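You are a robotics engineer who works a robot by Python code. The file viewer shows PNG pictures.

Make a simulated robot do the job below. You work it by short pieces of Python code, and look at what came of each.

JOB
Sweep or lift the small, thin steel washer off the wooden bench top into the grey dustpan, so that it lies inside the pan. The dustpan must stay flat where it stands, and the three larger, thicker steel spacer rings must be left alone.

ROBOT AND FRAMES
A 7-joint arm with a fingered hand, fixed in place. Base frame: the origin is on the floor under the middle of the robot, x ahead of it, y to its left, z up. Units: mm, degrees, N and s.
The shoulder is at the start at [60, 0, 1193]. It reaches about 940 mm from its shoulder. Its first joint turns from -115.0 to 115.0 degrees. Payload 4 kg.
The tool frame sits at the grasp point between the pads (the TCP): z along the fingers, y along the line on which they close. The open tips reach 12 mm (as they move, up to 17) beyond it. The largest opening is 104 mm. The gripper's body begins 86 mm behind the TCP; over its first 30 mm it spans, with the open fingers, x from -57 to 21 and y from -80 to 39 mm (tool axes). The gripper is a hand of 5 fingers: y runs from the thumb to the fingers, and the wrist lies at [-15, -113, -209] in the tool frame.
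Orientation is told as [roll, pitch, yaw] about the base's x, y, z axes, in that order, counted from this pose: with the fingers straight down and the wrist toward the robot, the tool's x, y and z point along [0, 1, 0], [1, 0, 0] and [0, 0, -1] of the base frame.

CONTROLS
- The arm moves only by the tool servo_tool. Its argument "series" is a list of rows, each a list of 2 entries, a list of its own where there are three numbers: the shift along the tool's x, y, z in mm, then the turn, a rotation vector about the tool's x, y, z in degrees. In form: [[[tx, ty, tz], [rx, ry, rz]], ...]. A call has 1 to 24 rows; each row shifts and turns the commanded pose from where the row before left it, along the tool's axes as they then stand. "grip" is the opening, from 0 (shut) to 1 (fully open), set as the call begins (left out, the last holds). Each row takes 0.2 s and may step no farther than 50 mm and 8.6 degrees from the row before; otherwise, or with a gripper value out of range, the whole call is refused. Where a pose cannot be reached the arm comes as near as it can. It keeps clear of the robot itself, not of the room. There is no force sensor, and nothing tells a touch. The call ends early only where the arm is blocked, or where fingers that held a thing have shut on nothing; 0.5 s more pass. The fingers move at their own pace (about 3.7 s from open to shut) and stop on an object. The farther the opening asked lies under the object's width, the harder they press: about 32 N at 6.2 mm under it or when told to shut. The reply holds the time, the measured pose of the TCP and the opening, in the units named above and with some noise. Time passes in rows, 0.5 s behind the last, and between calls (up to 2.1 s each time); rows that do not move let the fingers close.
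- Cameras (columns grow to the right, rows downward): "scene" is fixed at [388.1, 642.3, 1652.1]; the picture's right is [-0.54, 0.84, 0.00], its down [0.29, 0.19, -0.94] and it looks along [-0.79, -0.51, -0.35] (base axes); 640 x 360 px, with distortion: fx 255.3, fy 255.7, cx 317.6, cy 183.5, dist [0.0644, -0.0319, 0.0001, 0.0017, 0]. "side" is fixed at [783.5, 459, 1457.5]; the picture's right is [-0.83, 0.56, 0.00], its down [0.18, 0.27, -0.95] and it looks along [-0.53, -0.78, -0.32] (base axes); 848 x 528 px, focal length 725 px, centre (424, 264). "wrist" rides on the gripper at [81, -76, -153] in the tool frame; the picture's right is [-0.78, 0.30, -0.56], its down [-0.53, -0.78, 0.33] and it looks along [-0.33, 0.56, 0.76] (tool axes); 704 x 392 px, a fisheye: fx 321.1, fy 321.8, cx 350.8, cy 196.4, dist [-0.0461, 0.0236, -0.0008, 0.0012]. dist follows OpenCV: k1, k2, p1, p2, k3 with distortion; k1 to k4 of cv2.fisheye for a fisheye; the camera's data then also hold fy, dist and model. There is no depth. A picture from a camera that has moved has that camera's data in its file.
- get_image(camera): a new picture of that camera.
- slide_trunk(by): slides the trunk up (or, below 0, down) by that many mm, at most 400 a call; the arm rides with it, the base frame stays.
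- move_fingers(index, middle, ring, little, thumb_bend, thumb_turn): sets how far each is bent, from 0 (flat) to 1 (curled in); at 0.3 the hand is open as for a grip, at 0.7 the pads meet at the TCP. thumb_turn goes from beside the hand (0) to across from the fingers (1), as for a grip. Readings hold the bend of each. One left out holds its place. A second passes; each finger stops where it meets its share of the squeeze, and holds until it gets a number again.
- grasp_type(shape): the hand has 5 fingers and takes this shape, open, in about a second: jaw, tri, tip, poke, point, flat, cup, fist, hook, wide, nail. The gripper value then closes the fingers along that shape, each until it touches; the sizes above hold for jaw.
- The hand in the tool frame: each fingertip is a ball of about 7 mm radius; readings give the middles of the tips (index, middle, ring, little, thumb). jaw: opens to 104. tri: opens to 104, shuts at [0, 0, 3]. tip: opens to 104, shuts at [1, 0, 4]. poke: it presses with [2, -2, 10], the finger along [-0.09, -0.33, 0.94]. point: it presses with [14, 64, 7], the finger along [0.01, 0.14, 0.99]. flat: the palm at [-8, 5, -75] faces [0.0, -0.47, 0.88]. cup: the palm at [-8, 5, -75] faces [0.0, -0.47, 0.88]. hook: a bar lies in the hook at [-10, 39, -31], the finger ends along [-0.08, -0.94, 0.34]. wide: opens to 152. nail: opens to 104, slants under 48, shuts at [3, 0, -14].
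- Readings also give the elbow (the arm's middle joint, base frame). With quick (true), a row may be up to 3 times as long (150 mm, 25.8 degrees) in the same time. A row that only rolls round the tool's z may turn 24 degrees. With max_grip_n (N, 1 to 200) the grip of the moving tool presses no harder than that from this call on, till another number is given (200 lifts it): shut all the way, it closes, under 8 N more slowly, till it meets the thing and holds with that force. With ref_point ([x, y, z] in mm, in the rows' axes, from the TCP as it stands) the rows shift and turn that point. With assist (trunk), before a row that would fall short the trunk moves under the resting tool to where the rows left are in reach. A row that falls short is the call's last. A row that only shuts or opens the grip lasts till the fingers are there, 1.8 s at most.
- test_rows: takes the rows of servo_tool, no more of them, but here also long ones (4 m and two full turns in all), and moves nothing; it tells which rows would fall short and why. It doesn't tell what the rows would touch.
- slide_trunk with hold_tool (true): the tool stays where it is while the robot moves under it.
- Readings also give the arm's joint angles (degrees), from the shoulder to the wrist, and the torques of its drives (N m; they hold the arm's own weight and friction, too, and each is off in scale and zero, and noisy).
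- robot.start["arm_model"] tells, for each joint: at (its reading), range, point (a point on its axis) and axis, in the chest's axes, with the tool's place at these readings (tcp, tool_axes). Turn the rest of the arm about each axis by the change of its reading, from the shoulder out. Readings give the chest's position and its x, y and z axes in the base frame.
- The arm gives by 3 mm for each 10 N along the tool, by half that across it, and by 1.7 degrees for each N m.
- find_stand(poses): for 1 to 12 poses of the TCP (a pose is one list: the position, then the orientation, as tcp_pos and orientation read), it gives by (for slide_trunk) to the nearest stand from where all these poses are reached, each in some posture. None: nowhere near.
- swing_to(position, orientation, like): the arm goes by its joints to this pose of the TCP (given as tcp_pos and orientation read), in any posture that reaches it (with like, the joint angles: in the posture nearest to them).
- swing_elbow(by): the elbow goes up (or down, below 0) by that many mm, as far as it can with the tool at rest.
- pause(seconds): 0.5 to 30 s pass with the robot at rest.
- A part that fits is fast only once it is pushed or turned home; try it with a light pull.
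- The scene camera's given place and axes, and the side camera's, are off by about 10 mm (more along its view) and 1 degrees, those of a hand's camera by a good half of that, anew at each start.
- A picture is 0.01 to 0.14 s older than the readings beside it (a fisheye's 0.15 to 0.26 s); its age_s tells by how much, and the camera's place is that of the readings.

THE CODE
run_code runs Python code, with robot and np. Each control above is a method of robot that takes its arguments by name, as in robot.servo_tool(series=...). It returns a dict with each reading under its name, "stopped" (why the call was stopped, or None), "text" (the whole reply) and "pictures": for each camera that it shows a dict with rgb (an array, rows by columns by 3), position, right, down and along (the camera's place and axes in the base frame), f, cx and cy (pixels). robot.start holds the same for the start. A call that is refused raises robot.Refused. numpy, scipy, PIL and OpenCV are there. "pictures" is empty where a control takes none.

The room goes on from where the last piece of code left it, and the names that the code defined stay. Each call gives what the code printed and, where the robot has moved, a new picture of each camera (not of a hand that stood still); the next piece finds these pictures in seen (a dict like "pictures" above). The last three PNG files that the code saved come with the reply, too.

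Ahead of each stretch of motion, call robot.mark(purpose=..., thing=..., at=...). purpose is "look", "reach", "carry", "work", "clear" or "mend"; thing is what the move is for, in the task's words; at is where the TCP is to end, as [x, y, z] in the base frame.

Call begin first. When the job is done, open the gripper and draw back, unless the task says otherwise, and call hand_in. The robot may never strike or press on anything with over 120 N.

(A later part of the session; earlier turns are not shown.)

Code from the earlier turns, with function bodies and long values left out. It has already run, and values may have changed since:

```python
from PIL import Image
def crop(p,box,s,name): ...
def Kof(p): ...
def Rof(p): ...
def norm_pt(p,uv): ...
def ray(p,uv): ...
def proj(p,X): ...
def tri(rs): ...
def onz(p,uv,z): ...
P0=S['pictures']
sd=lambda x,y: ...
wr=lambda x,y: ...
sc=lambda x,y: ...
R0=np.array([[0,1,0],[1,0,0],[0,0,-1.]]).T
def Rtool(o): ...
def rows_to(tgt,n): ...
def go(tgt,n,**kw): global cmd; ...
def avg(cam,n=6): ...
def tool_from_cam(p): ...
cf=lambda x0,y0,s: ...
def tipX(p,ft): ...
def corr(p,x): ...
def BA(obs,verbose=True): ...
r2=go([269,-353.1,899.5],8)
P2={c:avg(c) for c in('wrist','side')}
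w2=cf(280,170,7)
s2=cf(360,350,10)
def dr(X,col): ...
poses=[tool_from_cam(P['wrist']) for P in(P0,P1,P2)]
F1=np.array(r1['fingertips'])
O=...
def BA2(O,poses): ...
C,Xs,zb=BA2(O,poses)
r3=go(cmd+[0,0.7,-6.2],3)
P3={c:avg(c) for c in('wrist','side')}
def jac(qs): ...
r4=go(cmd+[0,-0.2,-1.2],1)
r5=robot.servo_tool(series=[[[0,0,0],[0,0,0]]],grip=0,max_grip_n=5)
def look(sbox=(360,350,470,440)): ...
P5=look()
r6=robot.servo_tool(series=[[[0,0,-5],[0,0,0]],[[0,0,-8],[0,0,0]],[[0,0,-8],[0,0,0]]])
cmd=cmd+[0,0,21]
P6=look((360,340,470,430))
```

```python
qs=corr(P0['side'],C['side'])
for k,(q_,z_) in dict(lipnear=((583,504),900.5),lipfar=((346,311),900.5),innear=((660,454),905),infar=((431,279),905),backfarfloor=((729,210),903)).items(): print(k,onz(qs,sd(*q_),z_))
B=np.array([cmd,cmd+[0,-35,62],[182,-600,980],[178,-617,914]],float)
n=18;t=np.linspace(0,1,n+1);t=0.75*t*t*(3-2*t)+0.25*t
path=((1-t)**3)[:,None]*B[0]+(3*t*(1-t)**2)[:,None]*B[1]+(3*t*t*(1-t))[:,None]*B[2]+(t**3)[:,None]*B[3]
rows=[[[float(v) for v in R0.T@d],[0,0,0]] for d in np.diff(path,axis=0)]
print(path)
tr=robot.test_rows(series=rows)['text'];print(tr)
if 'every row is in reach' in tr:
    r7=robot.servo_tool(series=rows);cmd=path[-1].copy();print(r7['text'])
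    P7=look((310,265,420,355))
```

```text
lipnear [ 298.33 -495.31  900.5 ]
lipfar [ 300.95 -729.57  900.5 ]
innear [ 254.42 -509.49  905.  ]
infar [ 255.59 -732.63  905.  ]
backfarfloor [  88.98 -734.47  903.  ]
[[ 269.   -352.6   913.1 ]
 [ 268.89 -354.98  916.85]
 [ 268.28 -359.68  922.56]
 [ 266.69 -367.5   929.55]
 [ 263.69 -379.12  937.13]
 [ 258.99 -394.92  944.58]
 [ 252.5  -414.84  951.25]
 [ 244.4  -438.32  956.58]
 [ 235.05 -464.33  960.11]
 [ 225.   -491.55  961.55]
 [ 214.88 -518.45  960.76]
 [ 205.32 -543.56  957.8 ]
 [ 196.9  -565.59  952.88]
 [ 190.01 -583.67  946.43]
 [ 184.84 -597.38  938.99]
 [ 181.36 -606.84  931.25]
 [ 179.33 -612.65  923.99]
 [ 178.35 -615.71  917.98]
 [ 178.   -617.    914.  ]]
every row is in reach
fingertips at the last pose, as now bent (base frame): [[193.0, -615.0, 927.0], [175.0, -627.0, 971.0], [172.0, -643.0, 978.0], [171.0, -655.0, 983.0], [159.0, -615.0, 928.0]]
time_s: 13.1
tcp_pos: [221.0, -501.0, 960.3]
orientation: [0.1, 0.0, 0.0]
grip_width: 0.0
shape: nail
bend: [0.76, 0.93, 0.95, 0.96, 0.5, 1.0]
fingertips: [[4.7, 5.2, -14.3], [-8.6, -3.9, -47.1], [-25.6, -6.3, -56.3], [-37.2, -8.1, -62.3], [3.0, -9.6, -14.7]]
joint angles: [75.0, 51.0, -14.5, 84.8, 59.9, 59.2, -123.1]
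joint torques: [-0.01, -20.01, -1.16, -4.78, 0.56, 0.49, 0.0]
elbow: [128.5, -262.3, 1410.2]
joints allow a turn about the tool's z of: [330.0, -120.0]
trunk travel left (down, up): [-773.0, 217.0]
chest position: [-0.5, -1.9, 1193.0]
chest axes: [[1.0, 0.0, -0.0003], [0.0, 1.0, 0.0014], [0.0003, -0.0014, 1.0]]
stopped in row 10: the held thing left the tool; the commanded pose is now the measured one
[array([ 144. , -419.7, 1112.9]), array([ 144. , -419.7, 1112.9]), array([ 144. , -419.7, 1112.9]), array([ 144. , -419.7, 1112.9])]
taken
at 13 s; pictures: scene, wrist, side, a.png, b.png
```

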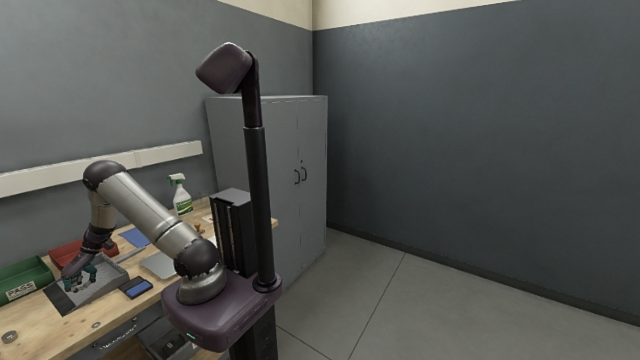

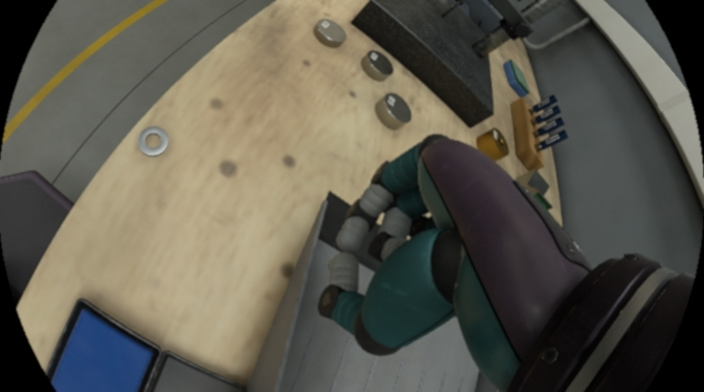

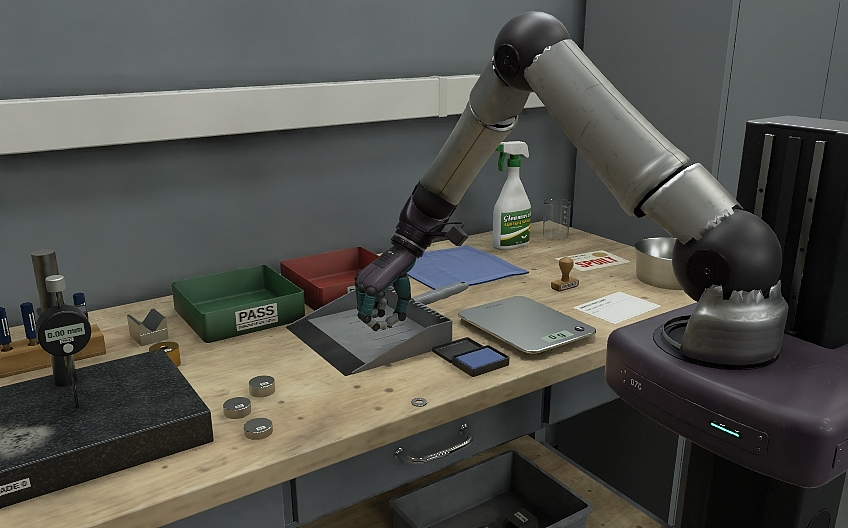

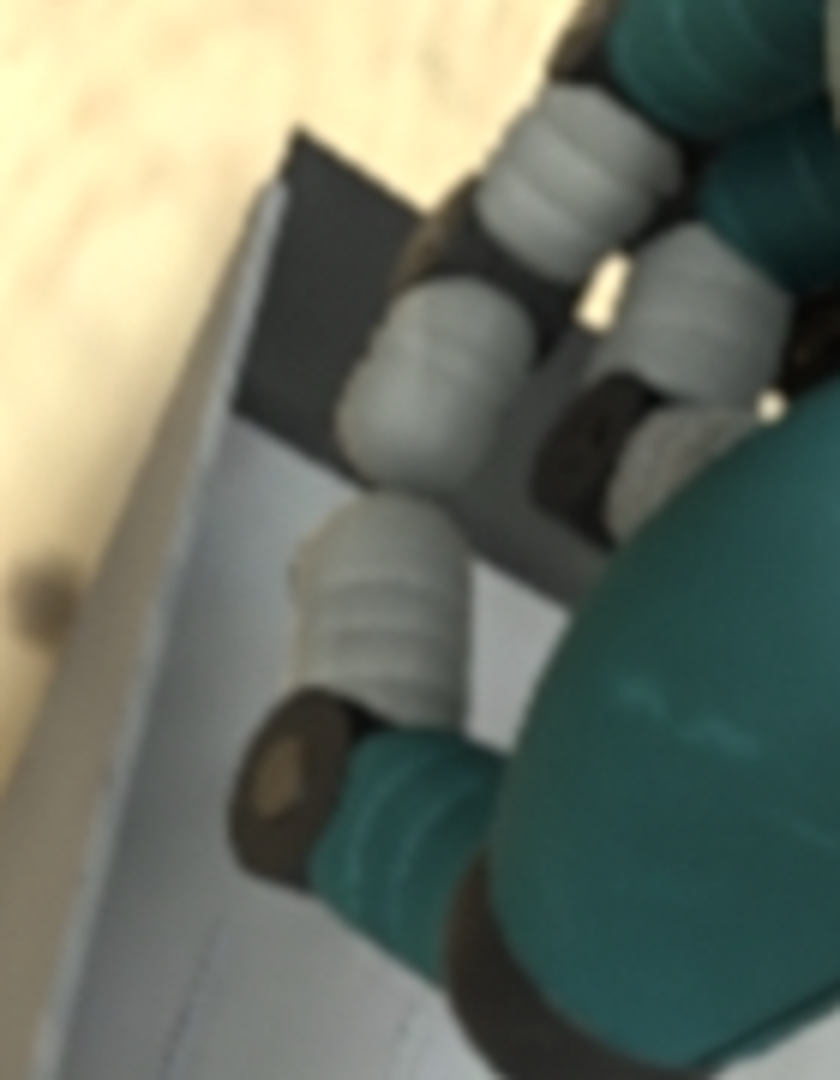

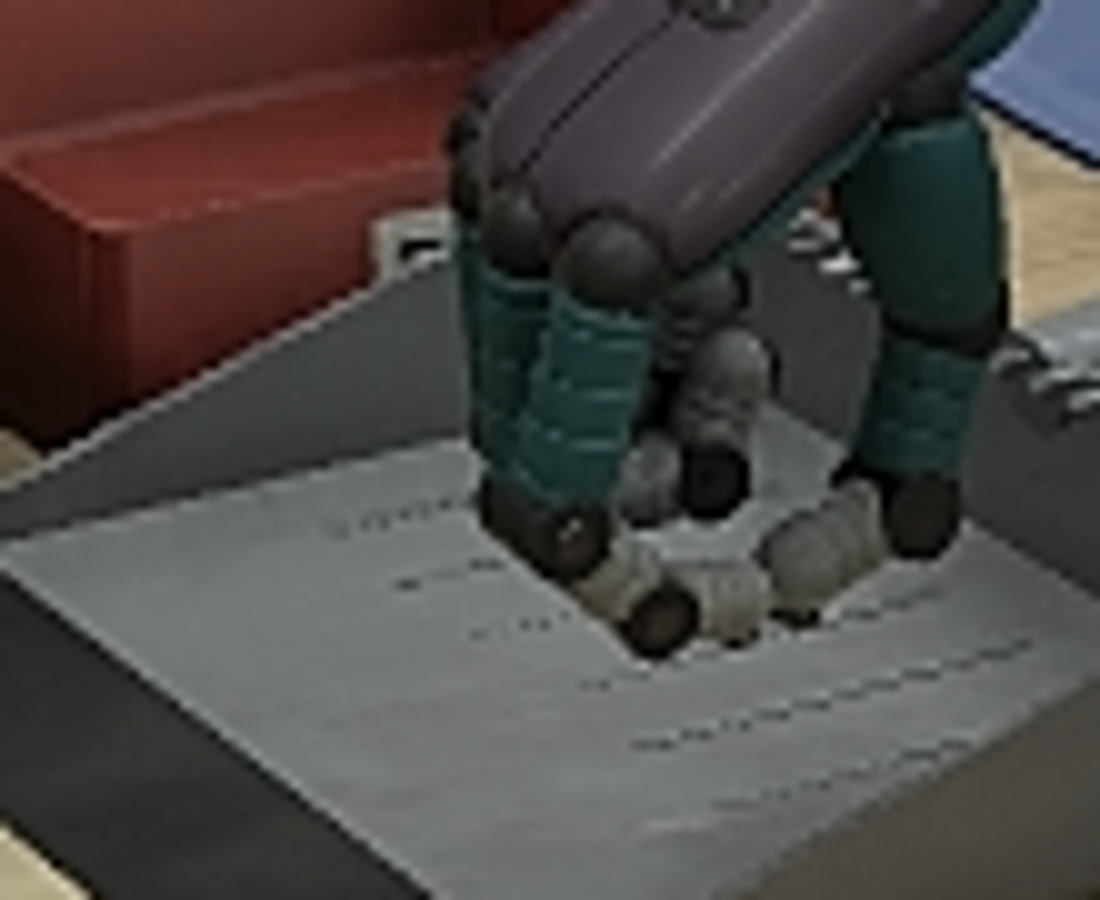

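```python
cmd=np.array(r7['tcp_pos'],float)
P7={c:avg(c,10) for c in('wrist','side')}
def big(p,box,s,g=1):
    im=Image.fromarray(np.clip(p['rgb']*g,0,255).astype(np.uint8)).crop(box); return np.array(im.resize((im.width*s,im.height*s),Image.LANCZOS))
Image.fromarray(np.vstack([big(P3['side'],(375,388,445,418),16,1.4),big(P5['side'],(375,388,445,418),16,1.4),big(P6['side'],(375,376,445,406),16,1.4)])).save('a.png')
Image.fromarray(np.hstack([big(P['wrist'],(315,195,385,310),8,2) for P in(P3,P5,P6)])).save('b.png')
Image.fromarray(big(P7['wrist'],(120,50,380,290),5)).save('c.png')
```

```text
[array([ 144. , -419.7, 1112.9]), array([ 144. , -419.7, 1112.9]), array([ 144. , -419.7, 1112.9]), array([ 144. , -419.7, 1112.9]), array([ 144. , -419.7, 1112.9]), array([ 144. , -419.7, 1112.9]), array([ 144. , -419.7, 1112.9]), array([ 144. , -419.7, 1112.9]), array([ 144. , -419.7, 1112.9]), array([ 144. , -419.7, 1112.9])]
taken
at 13 s; pictures: a.png, b.png, c.png
```

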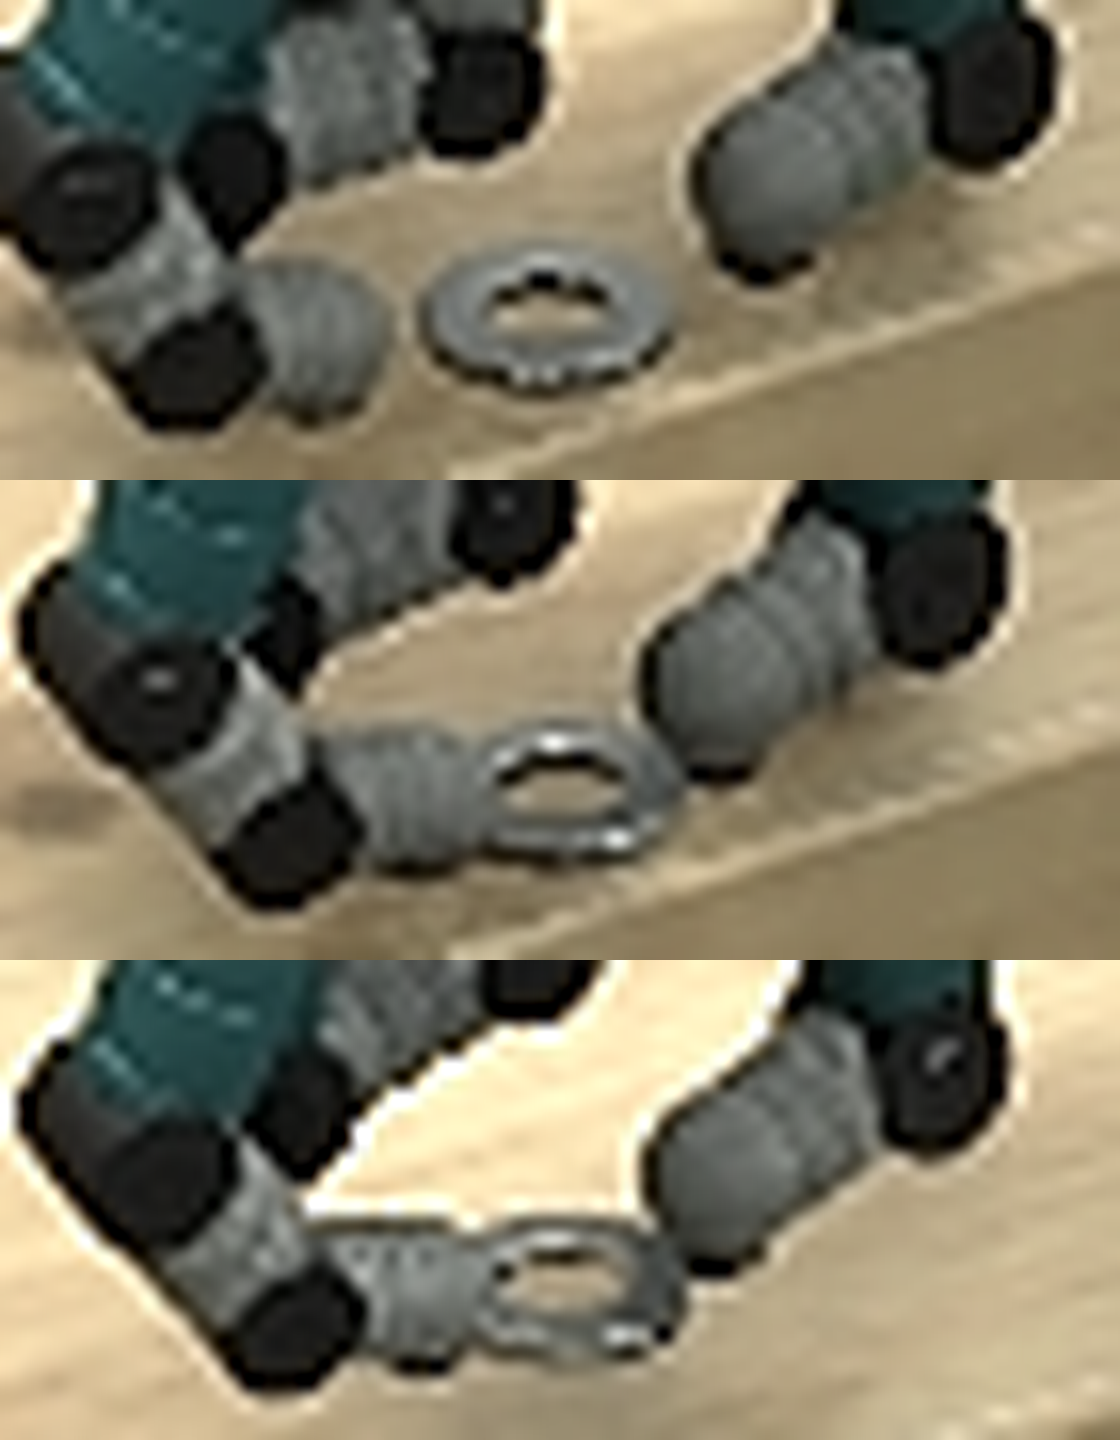

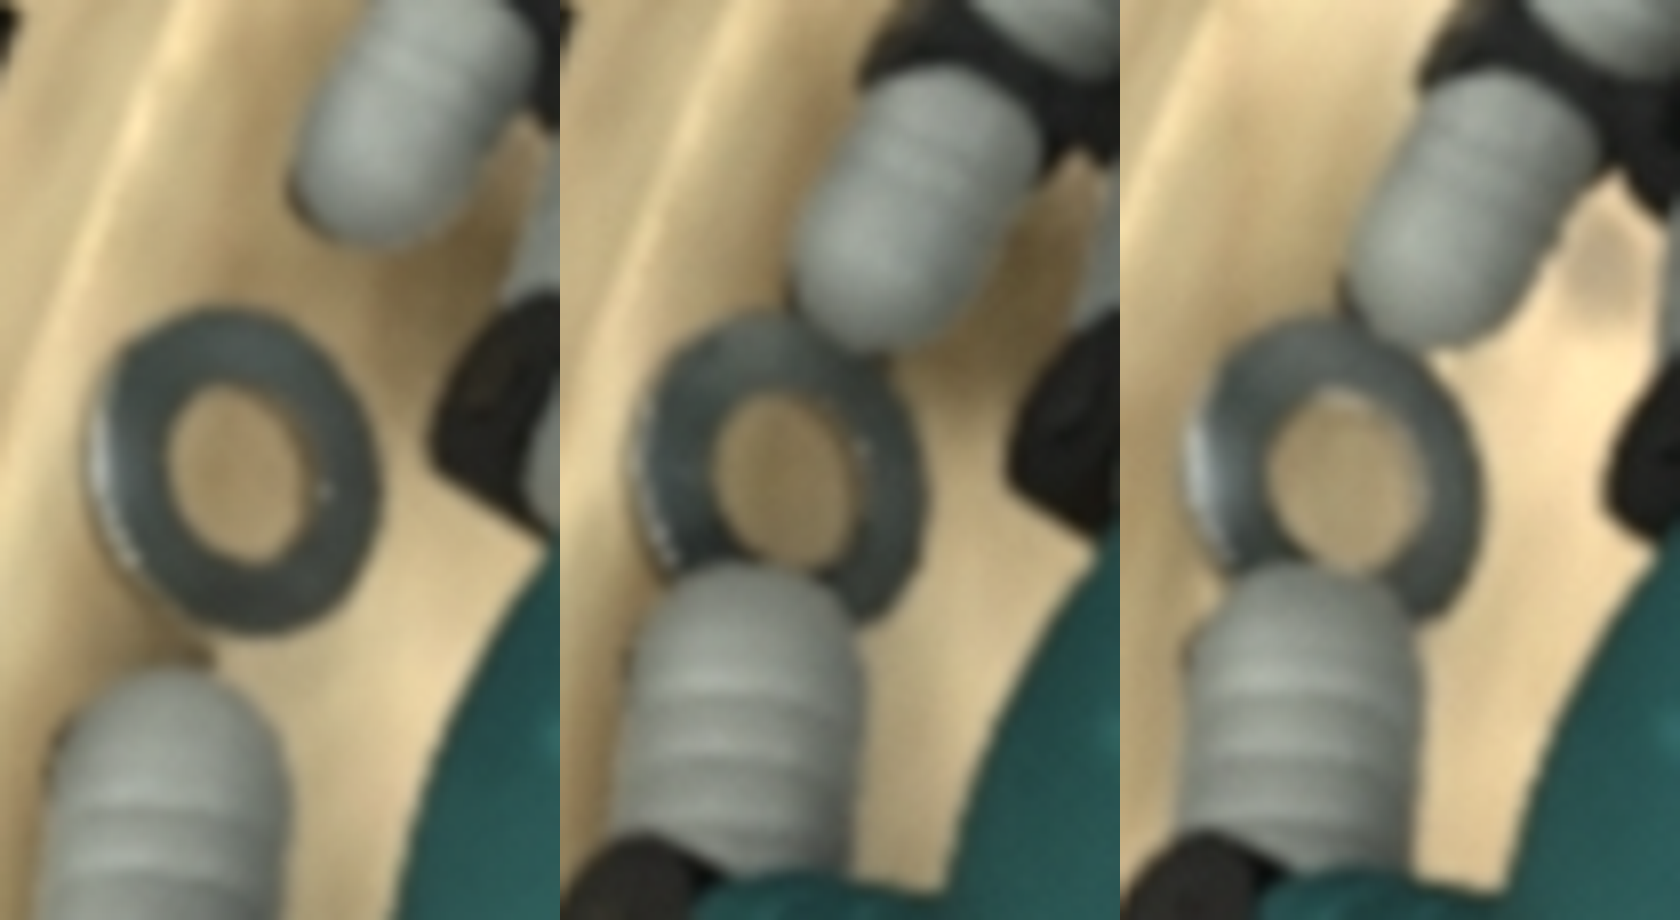

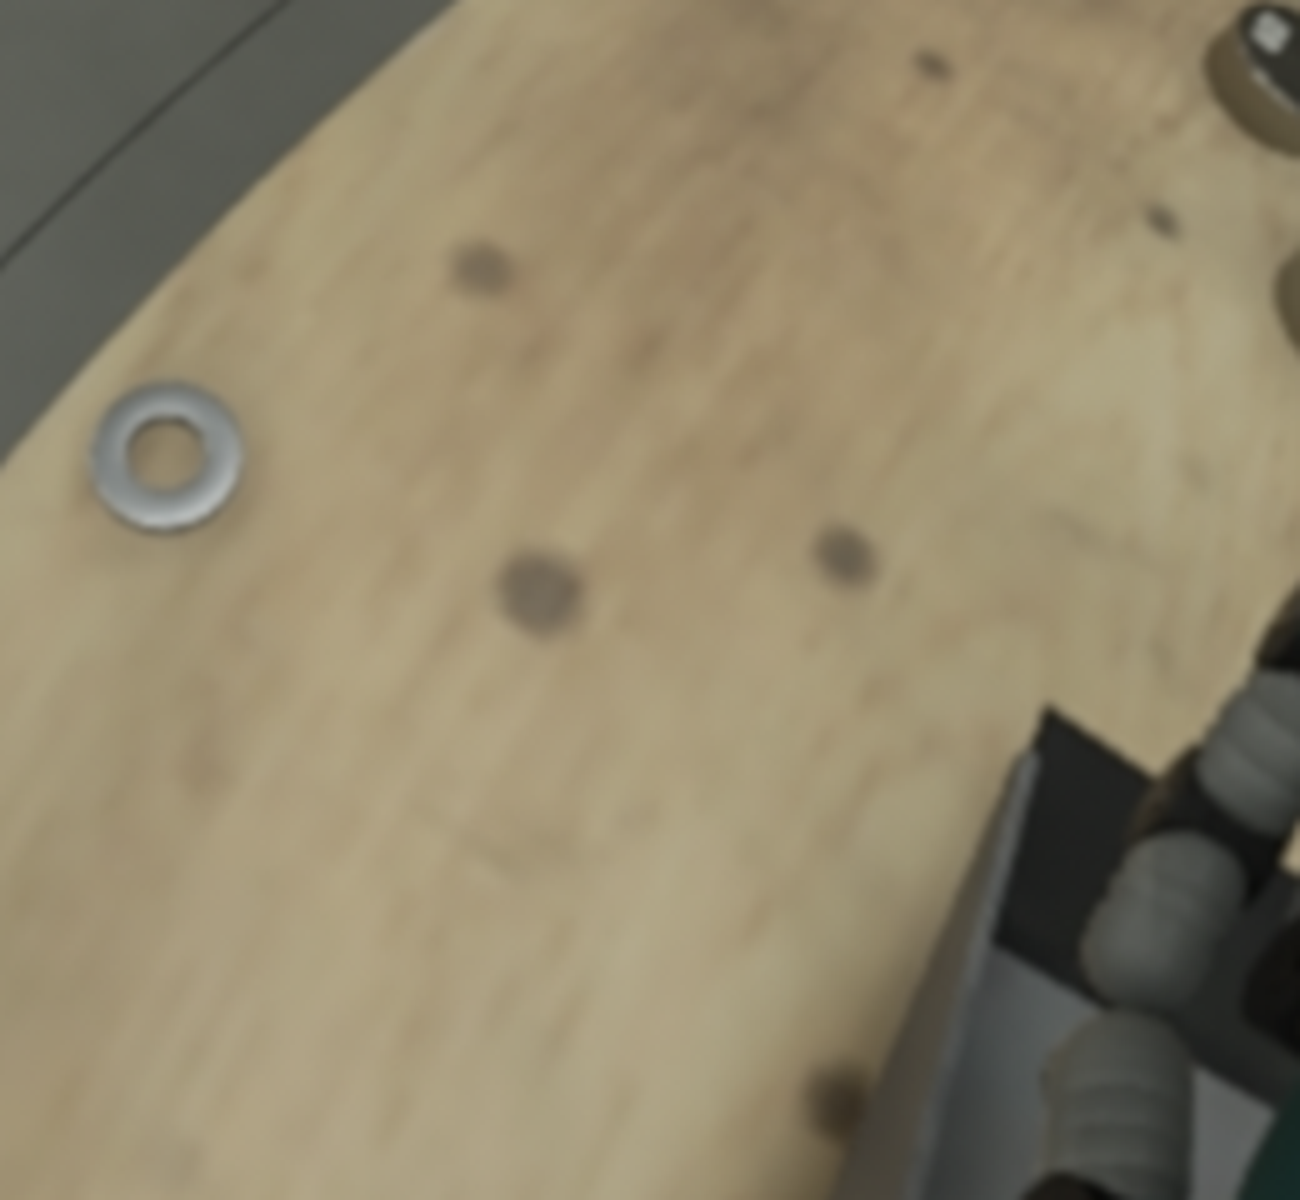

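```python
w7=cf(120,50,5)
poses4=poses+[tool_from_cam(P7['wrist']),tool_from_cam(P3['wrist'])]
sa=cf(375,388,16); wb=cf(315,195,8)
Xs['lipnear_in']=np.array([254,-505,904.])
O4=O+[('wrist',3,'k1',w7(483,269),.5),('wrist',3,'k2',w7(540,592),.4),('wrist',3,'k3',w7(845,556),.4),('wrist',3,'k4',w7(932,66),.4),('wrist',3,'k5',w7(1161,220),.4),('wrist',3,'lipnear',w7(1047,704),.6),
 ('wrist',3,'lipnear_in',w7(996,945),.6),('side',0,'lipnear_in',sd(660,454),30),
 ('wrist',4,'washer',wb(233,470),.4),('side',4,F1[0],sa(314,338),.5),('side',4,F1[4],sa(772,183),.5)]
C,Xs,zb=BA2(O4,poses4); print(Xs)
qw=corr(P7['wrist'],C['wrist']); qs=corr(P0['side'],C['side'])
for k,u in dict(k1=(483,269),k2=(540,592),k3=(845,556)).items(): print(k,onz(qw,w7(*u),zb)-Xs[k])
print('new washer',onz(qw,w7(167,457),zb+1.4))
print('edge',onz(qw,w7(0,468),zb),onz(qw,w7(455,0),zb))
print('lip',onz(qw,w7(1047,704),zb),onz(qw,w7(1150,773),zb),onz(qw,w7(996,945),zb+3))
for nm,P,ws,ss in(('P3',P3,[wb(233,470),wb(383,162),wb(168,788)],[sa(546,314),sa(314,338),sa(772,183)]),
                  ('P5',P5,[wb(778-560,474),wb(880-560,265),wb(745-560,682)],[sa(560,790-480),sa(428,800-480),sa(722,683-480)])):
    q=corr(P['wrist'],C['wrist']);T,R=tool_from_cam(P['wrist'])
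    for a,b in zip(ws,ss):
        X,e=tri([ray(q,a),ray(qs,b)]); print(nm,R.T@(X-T),e)
Image.fromarray(big(P7['side'],(390,385,445,420),16)).save('a.png')
Image.fromarray(big(P7['side'],(280,310,400,385),10)).save('b.png')
```

```text
cost
25.789777467850186
[[ 7.56 -2.12  1.36 -0.1   0.13 -0.37]
 [ 6.37  1.24 -0.42  0.12 -0.74 -0.22]
 [-0.75 -3.27 -4.    0.01 -0.63 -0.12]]
z
900.11247993466
[[-0.38 -0.3  -0.02 -0.07  0.02 -0.04]
 [-0.56  0.63  0.23  0.02 -0.01 -0.03]
 [ 0.71 -0.9   0.08  0.   -0.01 -0.01]
 [ 0.6   1.6   0.03  0.04  0.    0.05]
 [-0.35 -1.05 -0.33  0.   -0.01 -0.01]]
washer
[ 267.8  -350.36  901.79]
T
[ 268.09 -351.6   893.3 ]
in tool
[ 1.24 -0.29 -8.49]
{'backfar': array([  85.76, -741.6 ,  949.81]), 'backnear': array([  85.16, -497.04,  946.38]), 'ink': array([ 127.69, -376.51,  913.5 ]), 'k1': array([ 306.19, -376.45,  900.11]), 'k2': array([ 263.44, -416.55,  900.12]), 'k3': array([ 300.46, -454.83,  900.1 ]), 'k4': array([ 414.94, -416.23,  900.1 ]), 'k5': array([ 420.01, -475.96,  900.11]), 'lipfar': array([ 298.24, -740.13,  897.26]), 'lipfar_in': array([ 253.71, -739.22,  903.22]), 'lipnear': array([ 298.6 , -497.53,  900.54]), 'lipnear_in': array([ 253.24, -504.5 ,  904.17]), 'washer': array([ 267.8 , -350.36,  901.79])}
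k1 [-0.62 -1.89 -0.  ]
k2 [-0.71 -1.53 -0.01]
k3 [-0.63 -1.8   0.01]
new washer [ 244.97 -358.59  901.51]
edge [ 228.49 -337.92  900.11] [ 351.62 -337.22  900.11]
lip [ 298.38 -499.44  900.11] [ 298.68 -521.99  900.11] [ 253.14 -506.53  903.11]
P3 [ 1.2  -0.17 -8.89] [0.3, 0.3]
P3 [  0.8   24.86 -14.09] [0.3, 0.3]
P3 [  1.06 -25.37 -15.04] [0.1, 0.1]
P5 [ 2.16 -1.02 -8.89] [0.4, 0.4]
P5 [  3.08  14.46 -13.58] [0.2, 0.2]
P5 [  2.68 -18.49 -15.27] [0.0, 0.0]
at 13 s; pictures: a.png, b.png
```

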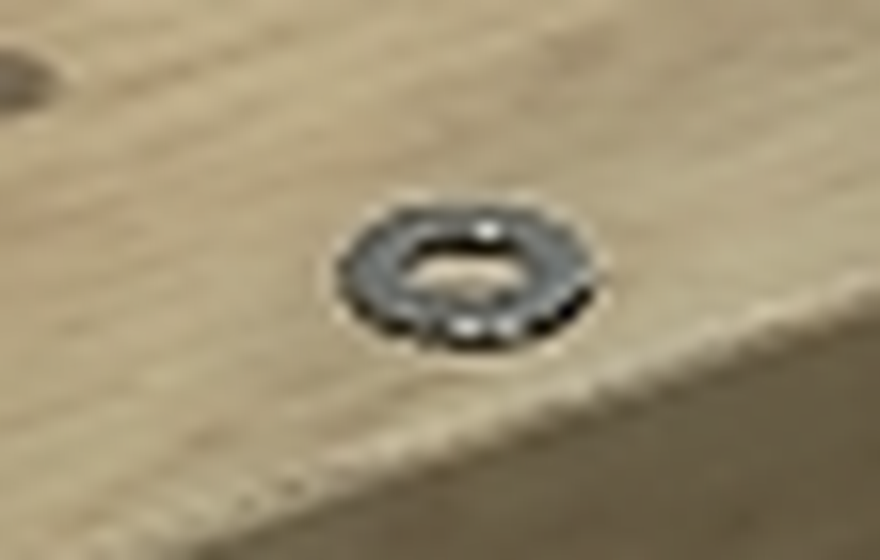

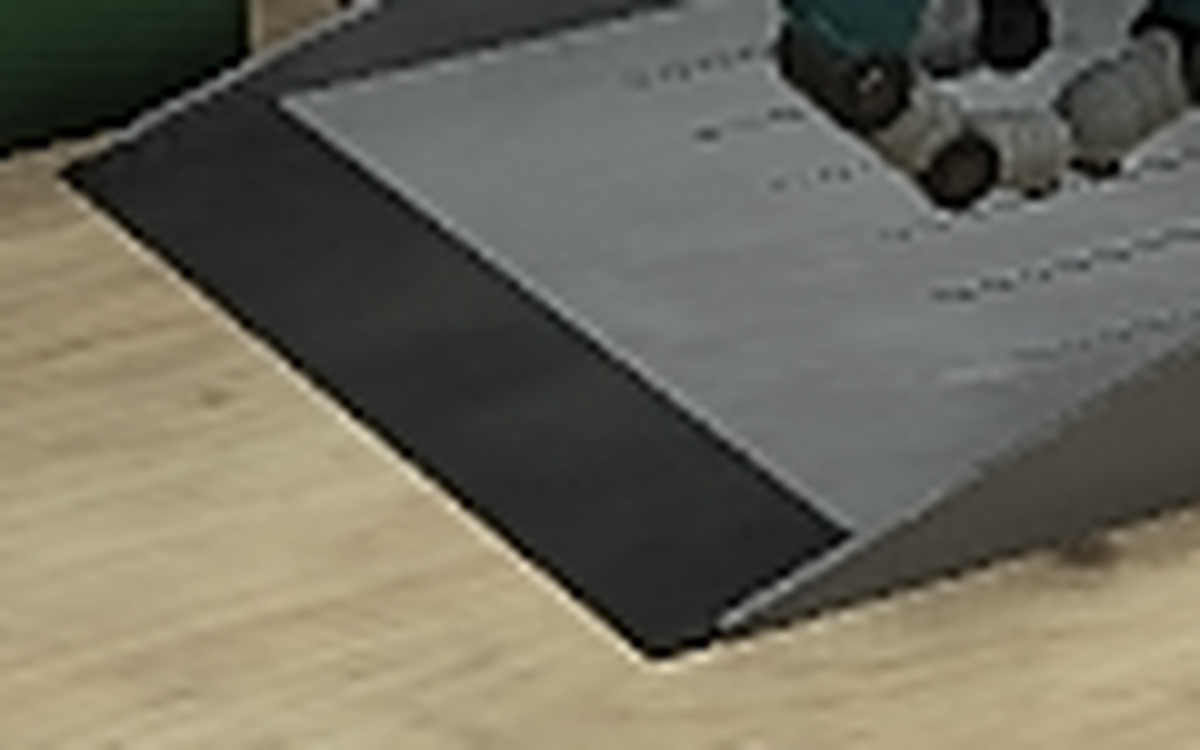

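```python
for k,u in dict(s1=(233,698),s2=(148,613),s3=(247,526)).items(): print(k,onz(qs,sd(*u),916))
print('s3',tri([ray(qs,sd(247,526)),ray(qw,(397,108))]))
q=corr(P5['wrist'],C['wrist']);T,R=tool_from_cam(P5['wrist'])
print('thumb joint',R.T@(tri([ray(q,cf(280,170,6)(245,868)),ray(qs,s2(737,445))])[0]-T))
def bez(B,n,e=.75):
    B=np.array(B,float);t=np.linspace(0,1,n+1);t=e*t*t*(3-2*t)+(1-e)*t
    return ((1-t)**3)[:,None]*B[0]+(3*t*(1-t)**2)[:,None]*B[1]+(3*t*t*(1-t))[:,None]*B[2]+(t**3)[:,None]*B[3]
def follow(path,**kw):
    global cmd
    r=robot.servo_tool(series=[[[float(v) for v in R0.T@d],[0,0,0]] for d in np.diff(path,axis=0)],**kw)
    cmd=np.array(r['tcp_pos'] if r['stopped'] else path[-1],float); print(r['text']); return r
robot.mark(purpose='mend',thing='small thin steel washer',at=[246.2,-359,893])
r8=follow(bez([cmd,cmd+[10,60,0],[246.7,-362,950],[246.7,-359.3,899]],11,1.0),grip=0.34)
P8=look((365,345,475,435))
```

```text
s1 [ 481.83 -407.78  916.  ]
s2 [ 486.08 -481.56  916.  ]
s3 [ 430.17 -525.69  916.  ]
s3 (array([ 429.99, -526.93,  915.81]), [0.5, 0.5])
thumb joint [  7.63 -40.29 -21.13]
time_s: 15.8
tcp_pos: [245.8, -358.8, 899.4]
orientation: [0.1, 0.0, 0.0]
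grip_width: 35.3
shape: nail
bend: [0.67, 0.93, 0.95, 0.96, 0.47, 1.0]
fingertips: [[1.0, 25.4, -12.7], [-8.5, -3.0, -46.4], [-25.6, -6.3, -56.3], [-37.2, -8.1, -62.3], [1.5, -26.6, -15.1]]
joint angles: [73.7, 46.5, -6.2, 112.4, 76.5, 41.9, -146.3]
joint torques: [0.08, -16.51, 0.2, -2.56, 0.36, 0.63, -0.05]
elbow: [132.0, -242.8, 1431.7]
joints allow a turn about the tool's z of: [320.0, -170.0]
trunk travel left (down, up): [-773.0, 217.0]
chest position: [-0.4, -1.4, 1193.5]
chest axes: [[1.0, 0.0, -0.0004], [0.0, 1.0, 0.001], [0.0004, -0.001, 1.0]]
[array([ 170.6, -278.3, 1052.2]), array([ 170.6, -278.3, 1052.2]), array([ 170.6, -278.3, 1052.2]), array([ 170.6, -278.3, 1052.2])]
taken
at 16 s; pictures: scene, wrist, side, a.png, b.png
```

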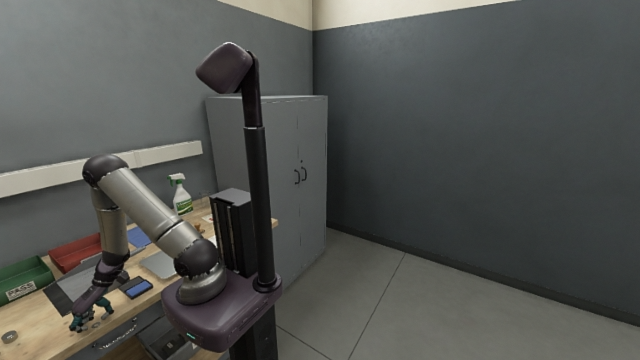

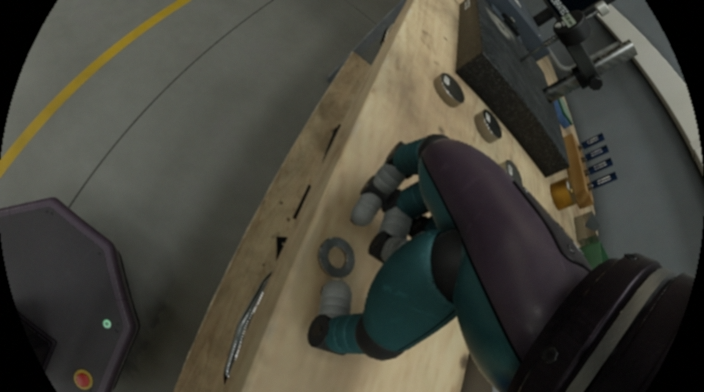

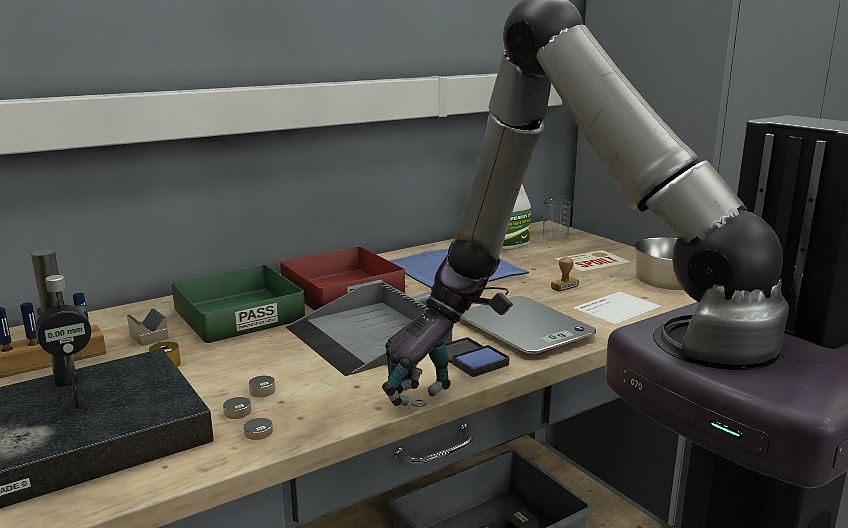

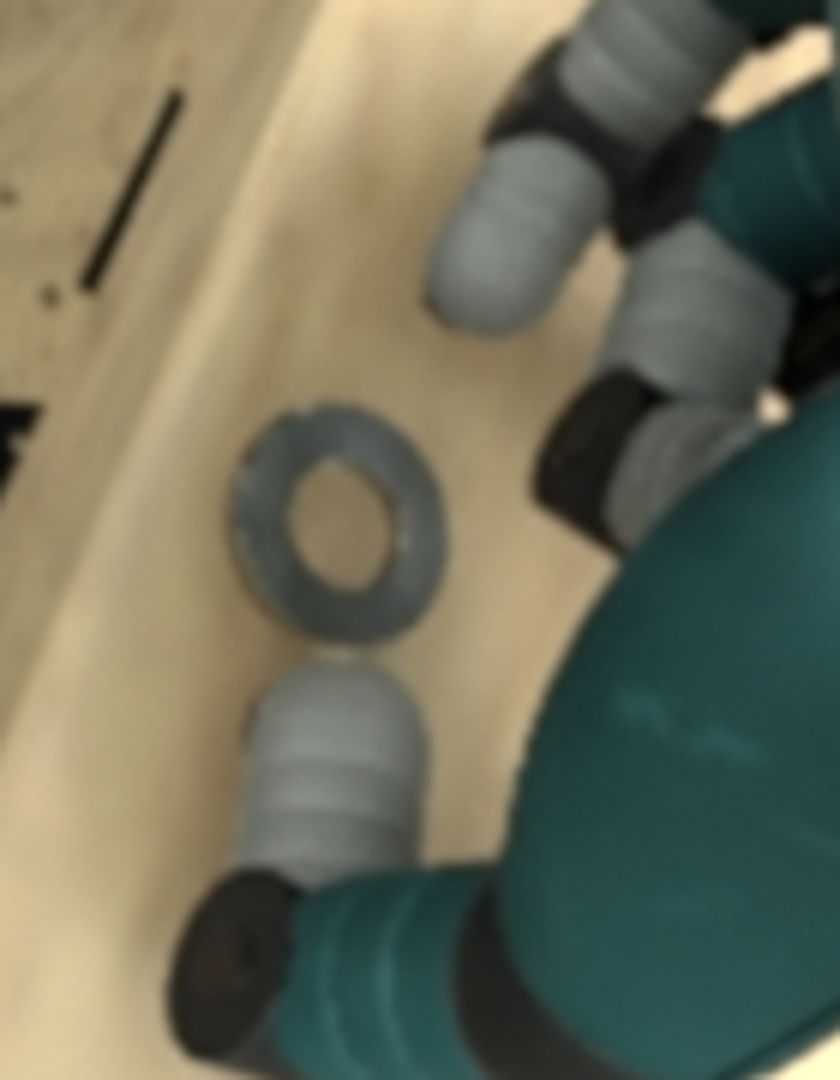

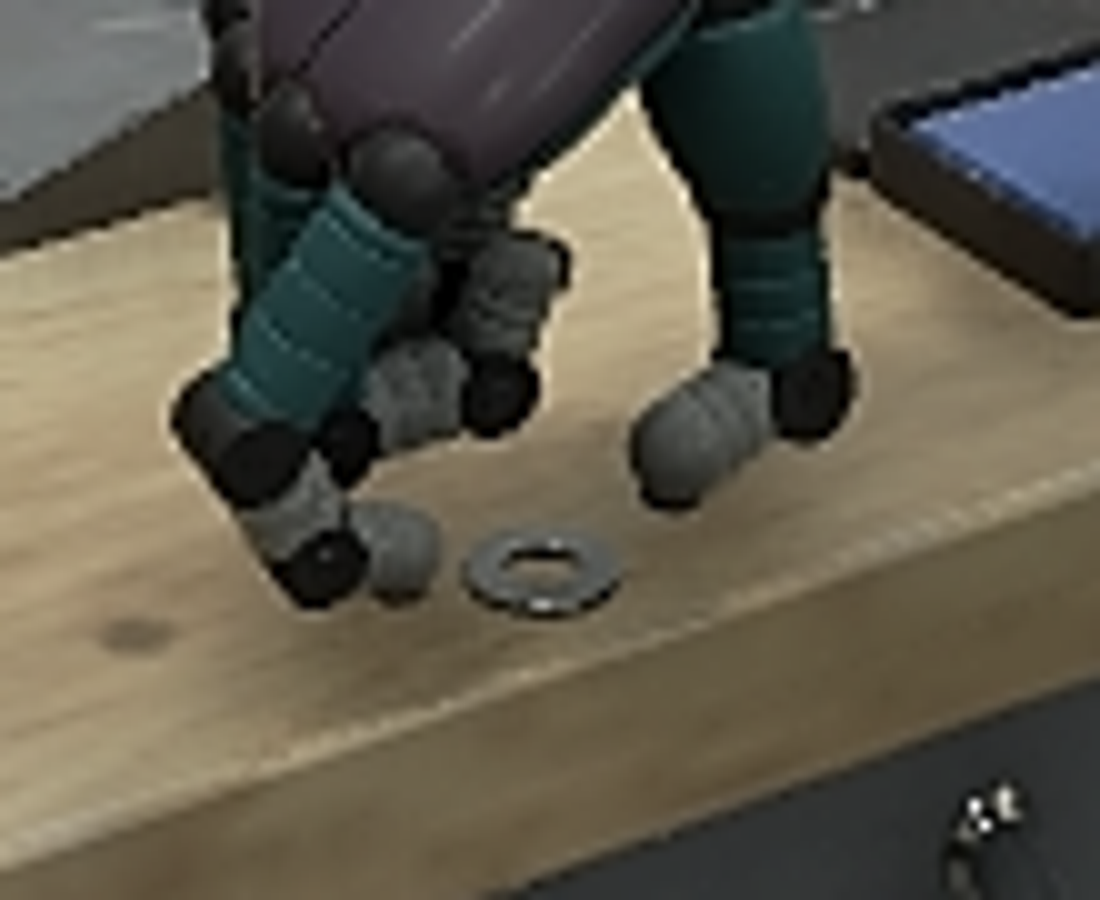

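```python
wl=cf(280,170,6)
def rel(P,wu,su):
    q=corr(P['wrist'],C['wrist']);T,R=tool_from_cam(P['wrist'])
    out=[R.T@(tri([ray(q,a),ray(qs,b)])[0]-T) for a,b in zip(wu,su)]
    print(T,out,'washer-mid',out[0]-(out[1]+out[2])/2)
s8=cf(365,345,10)
rel(P2,[w2(400,591),w2(577,310),w2(394,866)],[s2(492,577),s2(343,557),s2(631,456)])
rel(P3,[wb(233,470),wb(383,162),wb(168,788)],[sa(546,314),sa(314,338),sa(772,183)])
rel(P8,[wl(340,525),wl(492,268),wl(337,745)],[s8(543,569),s8(395,548),s8(680,448)])
for r_ in(r2,r3,r4,r8): print(jac(r_['joint angles'])[0]+r_['chest position'])
```

```text
[ 267.19 -351.92  898.77] [array([ 1.99,  0.31, -2.91]), array([  0.93,  25.61, -13.83]), array([  0.68, -25.27, -15.06])] washer-mid [ 1.18  0.14 11.54]
[ 268.44 -350.55  893.63] [array([ 1.2 , -0.17, -8.89]), array([  0.8 ,  24.86, -14.09]), array([  1.06, -25.37, -15.04])] washer-mid [0.27 0.09 5.67]
[ 247.66 -357.75  900.31] [array([ 1.79, -1.6 , -2.07]), array([  1.71,  24.7 , -13.86]), array([  1.75, -26.28, -15.59])] washer-mid [ 0.05 -0.81 12.65]
[ 266.96 -354.82  899.11]
[ 267.32 -354.06  893.41]
[ 267.22 -353.96  893.41]
[ 245.61 -359.49  900.27]
at 16 s; pictures: none, as the robot has not moved
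```

```python
r9=go(cmd+[-0.7,-0.6,-7.9],3)
r10=robot.servo_tool(series=[[[0,0,0],[0,0,0]]],grip=0,max_grip_n=3); print(r10['text'])
P10=look((365,345,475,435))
```

```text
time_s: 16.6
tcp_pos: [245.4, -359.0, 893.5]
orientation: [0.1, 0.0, 0.0]
grip_width: 35.5
shape: nail
bend: [0.67, 0.93, 0.95, 0.96, 0.47, 1.0]
fingertips: [[2.8, 24.6, -14.5], [-8.5, -3.0, -46.4], [-25.6, -6.3, -56.3], [-37.2, -8.1, -62.3], [1.5, -26.6, -15.1]]
joint angles: [74.1, 47.5, -5.9, 112.1, 77.2, 41.7, -147.4]
joint torques: [0.33, -15.88, -0.38, -2.32, 0.24, 0.34, -0.13]
elbow: [134.1, -248.7, 1426.2]
joints allow a turn about the tool's z of: [60.0, -160.0]
trunk travel left (down, up): [-773.0, 217.0]
chest position: [0.9, -1.1, 1193.8]
chest axes: [[1.0, 0.0, -0.0004], [0.0, 1.0, 0.0009], [0.0004, -0.0009, 1.0]]
time_s: 18.2
tcp_pos: [244.8, -359.9, 893.9]
orientation: [0.0, 0.0, -0.1]
grip_width: 18.6
shape: nail
bend: [0.73, 0.96, 0.98, 0.99, 0.5, 1.0]
fingertips: [[3.1, 16.4, -13.8], [-8.8, -3.1, -52.6], [-25.4, -7.1, -59.6], [-35.7, -7.5, -66.1], [2.0, -17.7, -15.2]]
joint angles: [74.1, 47.5, -6.0, 112.1, 77.2, 41.7, -147.4]
joint torques: [-0.57, -16.04, -0.19, -1.89, 0.21, 0.41, -0.06]
elbow: [134.1, -248.7, 1426.2]
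joints allow a turn about the tool's z of: [60.0, -160.0]
trunk travel left (down, up): [-773.0, 217.0]
chest position: [0.7, -1.0, 1193.8]
chest axes: [[1.0, -0.0001, -0.0002], [0.0001, 1.0, 0.0008], [0.0002, -0.0008, 1.0]]
[array([ 167.8, -277. , 1046. ]), array([ 167.8, -277. , 1046. ]), array([ 167.8, -277. , 1046. ]), array([ 167.8, -277. , 1046. ])]
taken
at 18 s; pictures: scene, wrist, side, a.png, b.png
```

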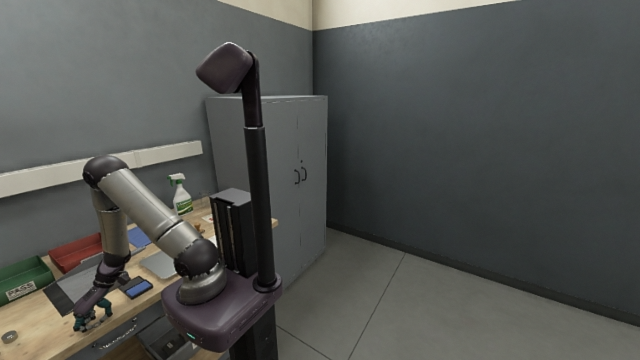

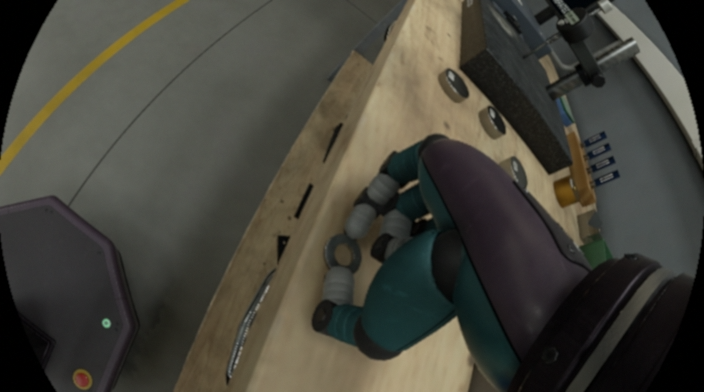

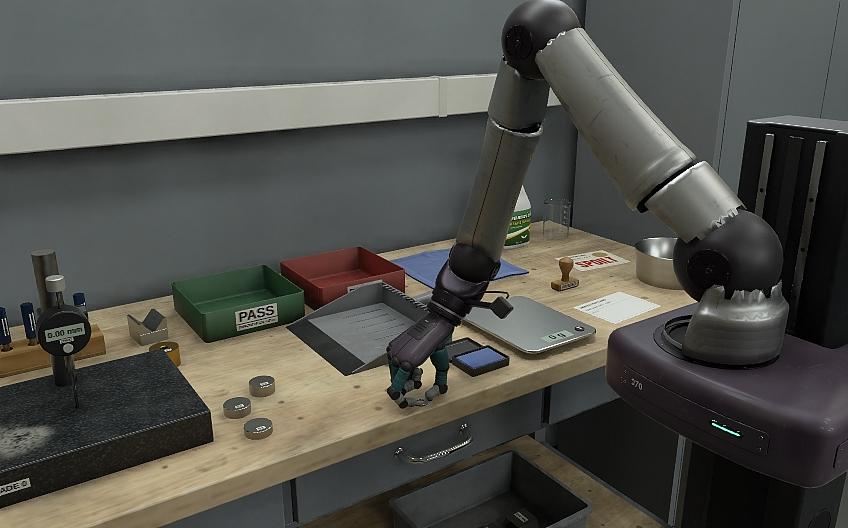

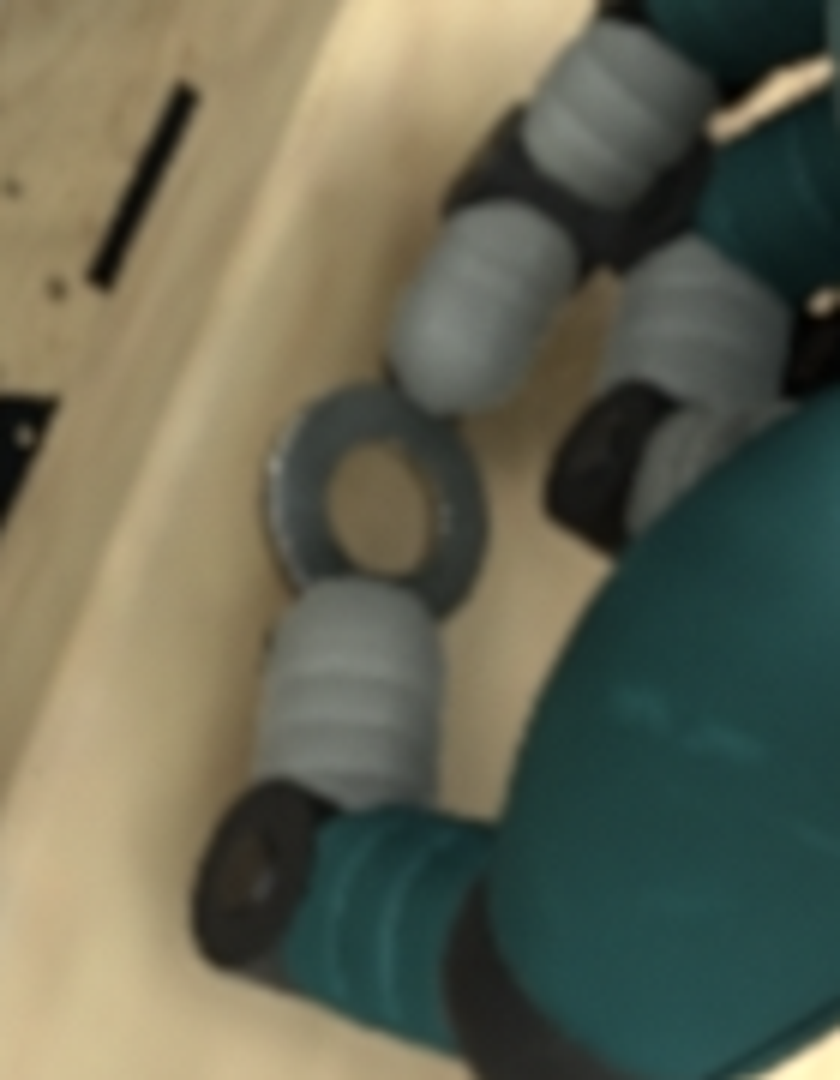

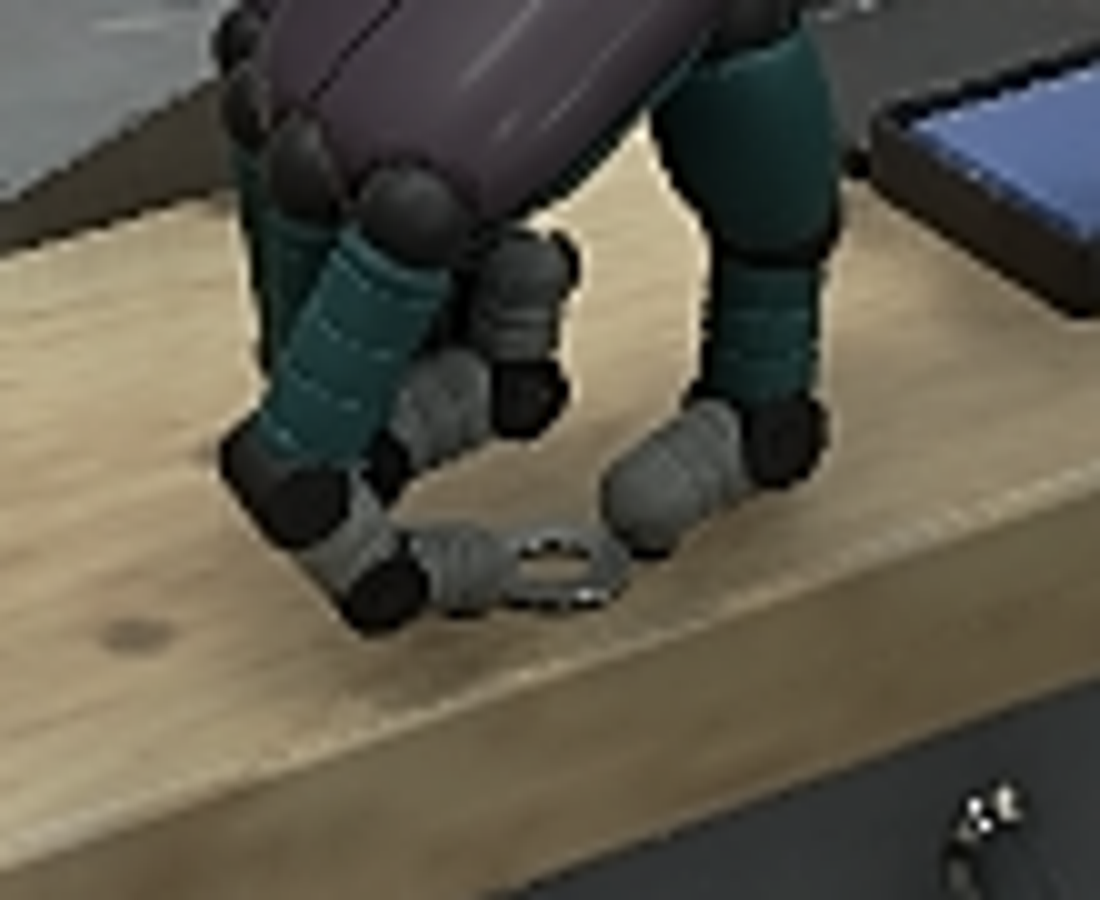

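```python
z0=cmd[2]
path=bez([cmd,[292,-400,z0],[362,-490,z0+.1],[331,-552,z0+.2]],14,0.85); print(path)
robot.mark(purpose='work',thing='small thin steel washer',at=[331,-552,893.5])
r11=follow(path)
P11=look((265,295,375,385))
```

```text
[[ 246.   -359.9   891.1 ]
 [ 249.23 -362.76  891.1 ]
 [ 255.75 -368.82  891.1 ]
 [ 265.26 -378.29  891.11]
 [ 277.21 -391.28  891.11]
 [ 290.71 -407.62  891.12]
 [ 304.56 -426.75  891.14]
 [ 317.38 -447.74  891.16]
 [ 327.82 -469.4   891.19]
 [ 334.93 -490.45  891.21]
 [ 338.3  -509.67  891.24]
 [ 338.29 -526.06  891.26]
 [ 335.99 -538.89  891.28]
 [ 332.99 -547.66  891.29]
 [ 331.   -552.    891.3 ]]
time_s: 21.6
tcp_pos: [331.0, -550.1, 892.4]
orientation: [0.0, 0.0, 0.0]
grip_width: 19.1
shape: nail
bend: [0.73, 0.97, 0.98, 0.99, 0.5, 1.0]
fingertips: [[3.1, 16.4, -13.8], [-8.8, -3.1, -52.6], [-25.5, -6.6, -59.5], [-35.7, -7.5, -66.1], [3.5, -18.2, -15.2]]
joint angles: [67.7, 67.3, -12.7, 64.2, 62.1, 55.1, -112.1]
joint torques: [0.55, -20.79, -1.63, -4.36, 0.15, -0.22, -0.13]
elbow: [183.4, -297.1, 1327.0]
joints allow a turn about the tool's z of: [200.0, -60.0]
trunk travel left (down, up): [-773.0, 217.0]
chest position: [1.2, -1.4, 1193.4]
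chest axes: [[1.0, 0.0, -0.0006], [0.0, 1.0, 0.0011], [0.0006, -0.0011, 1.0]]
[array([ 255.7, -468.9, 1046.3]), array([ 255.7, -468.9, 1046.3]), array([ 255.7, -468.9, 1046.3]), array([ 255.7, -468.9, 1046.3])]
taken
at 22 s; pictures: scene, wrist, side, a.png, b.png
```

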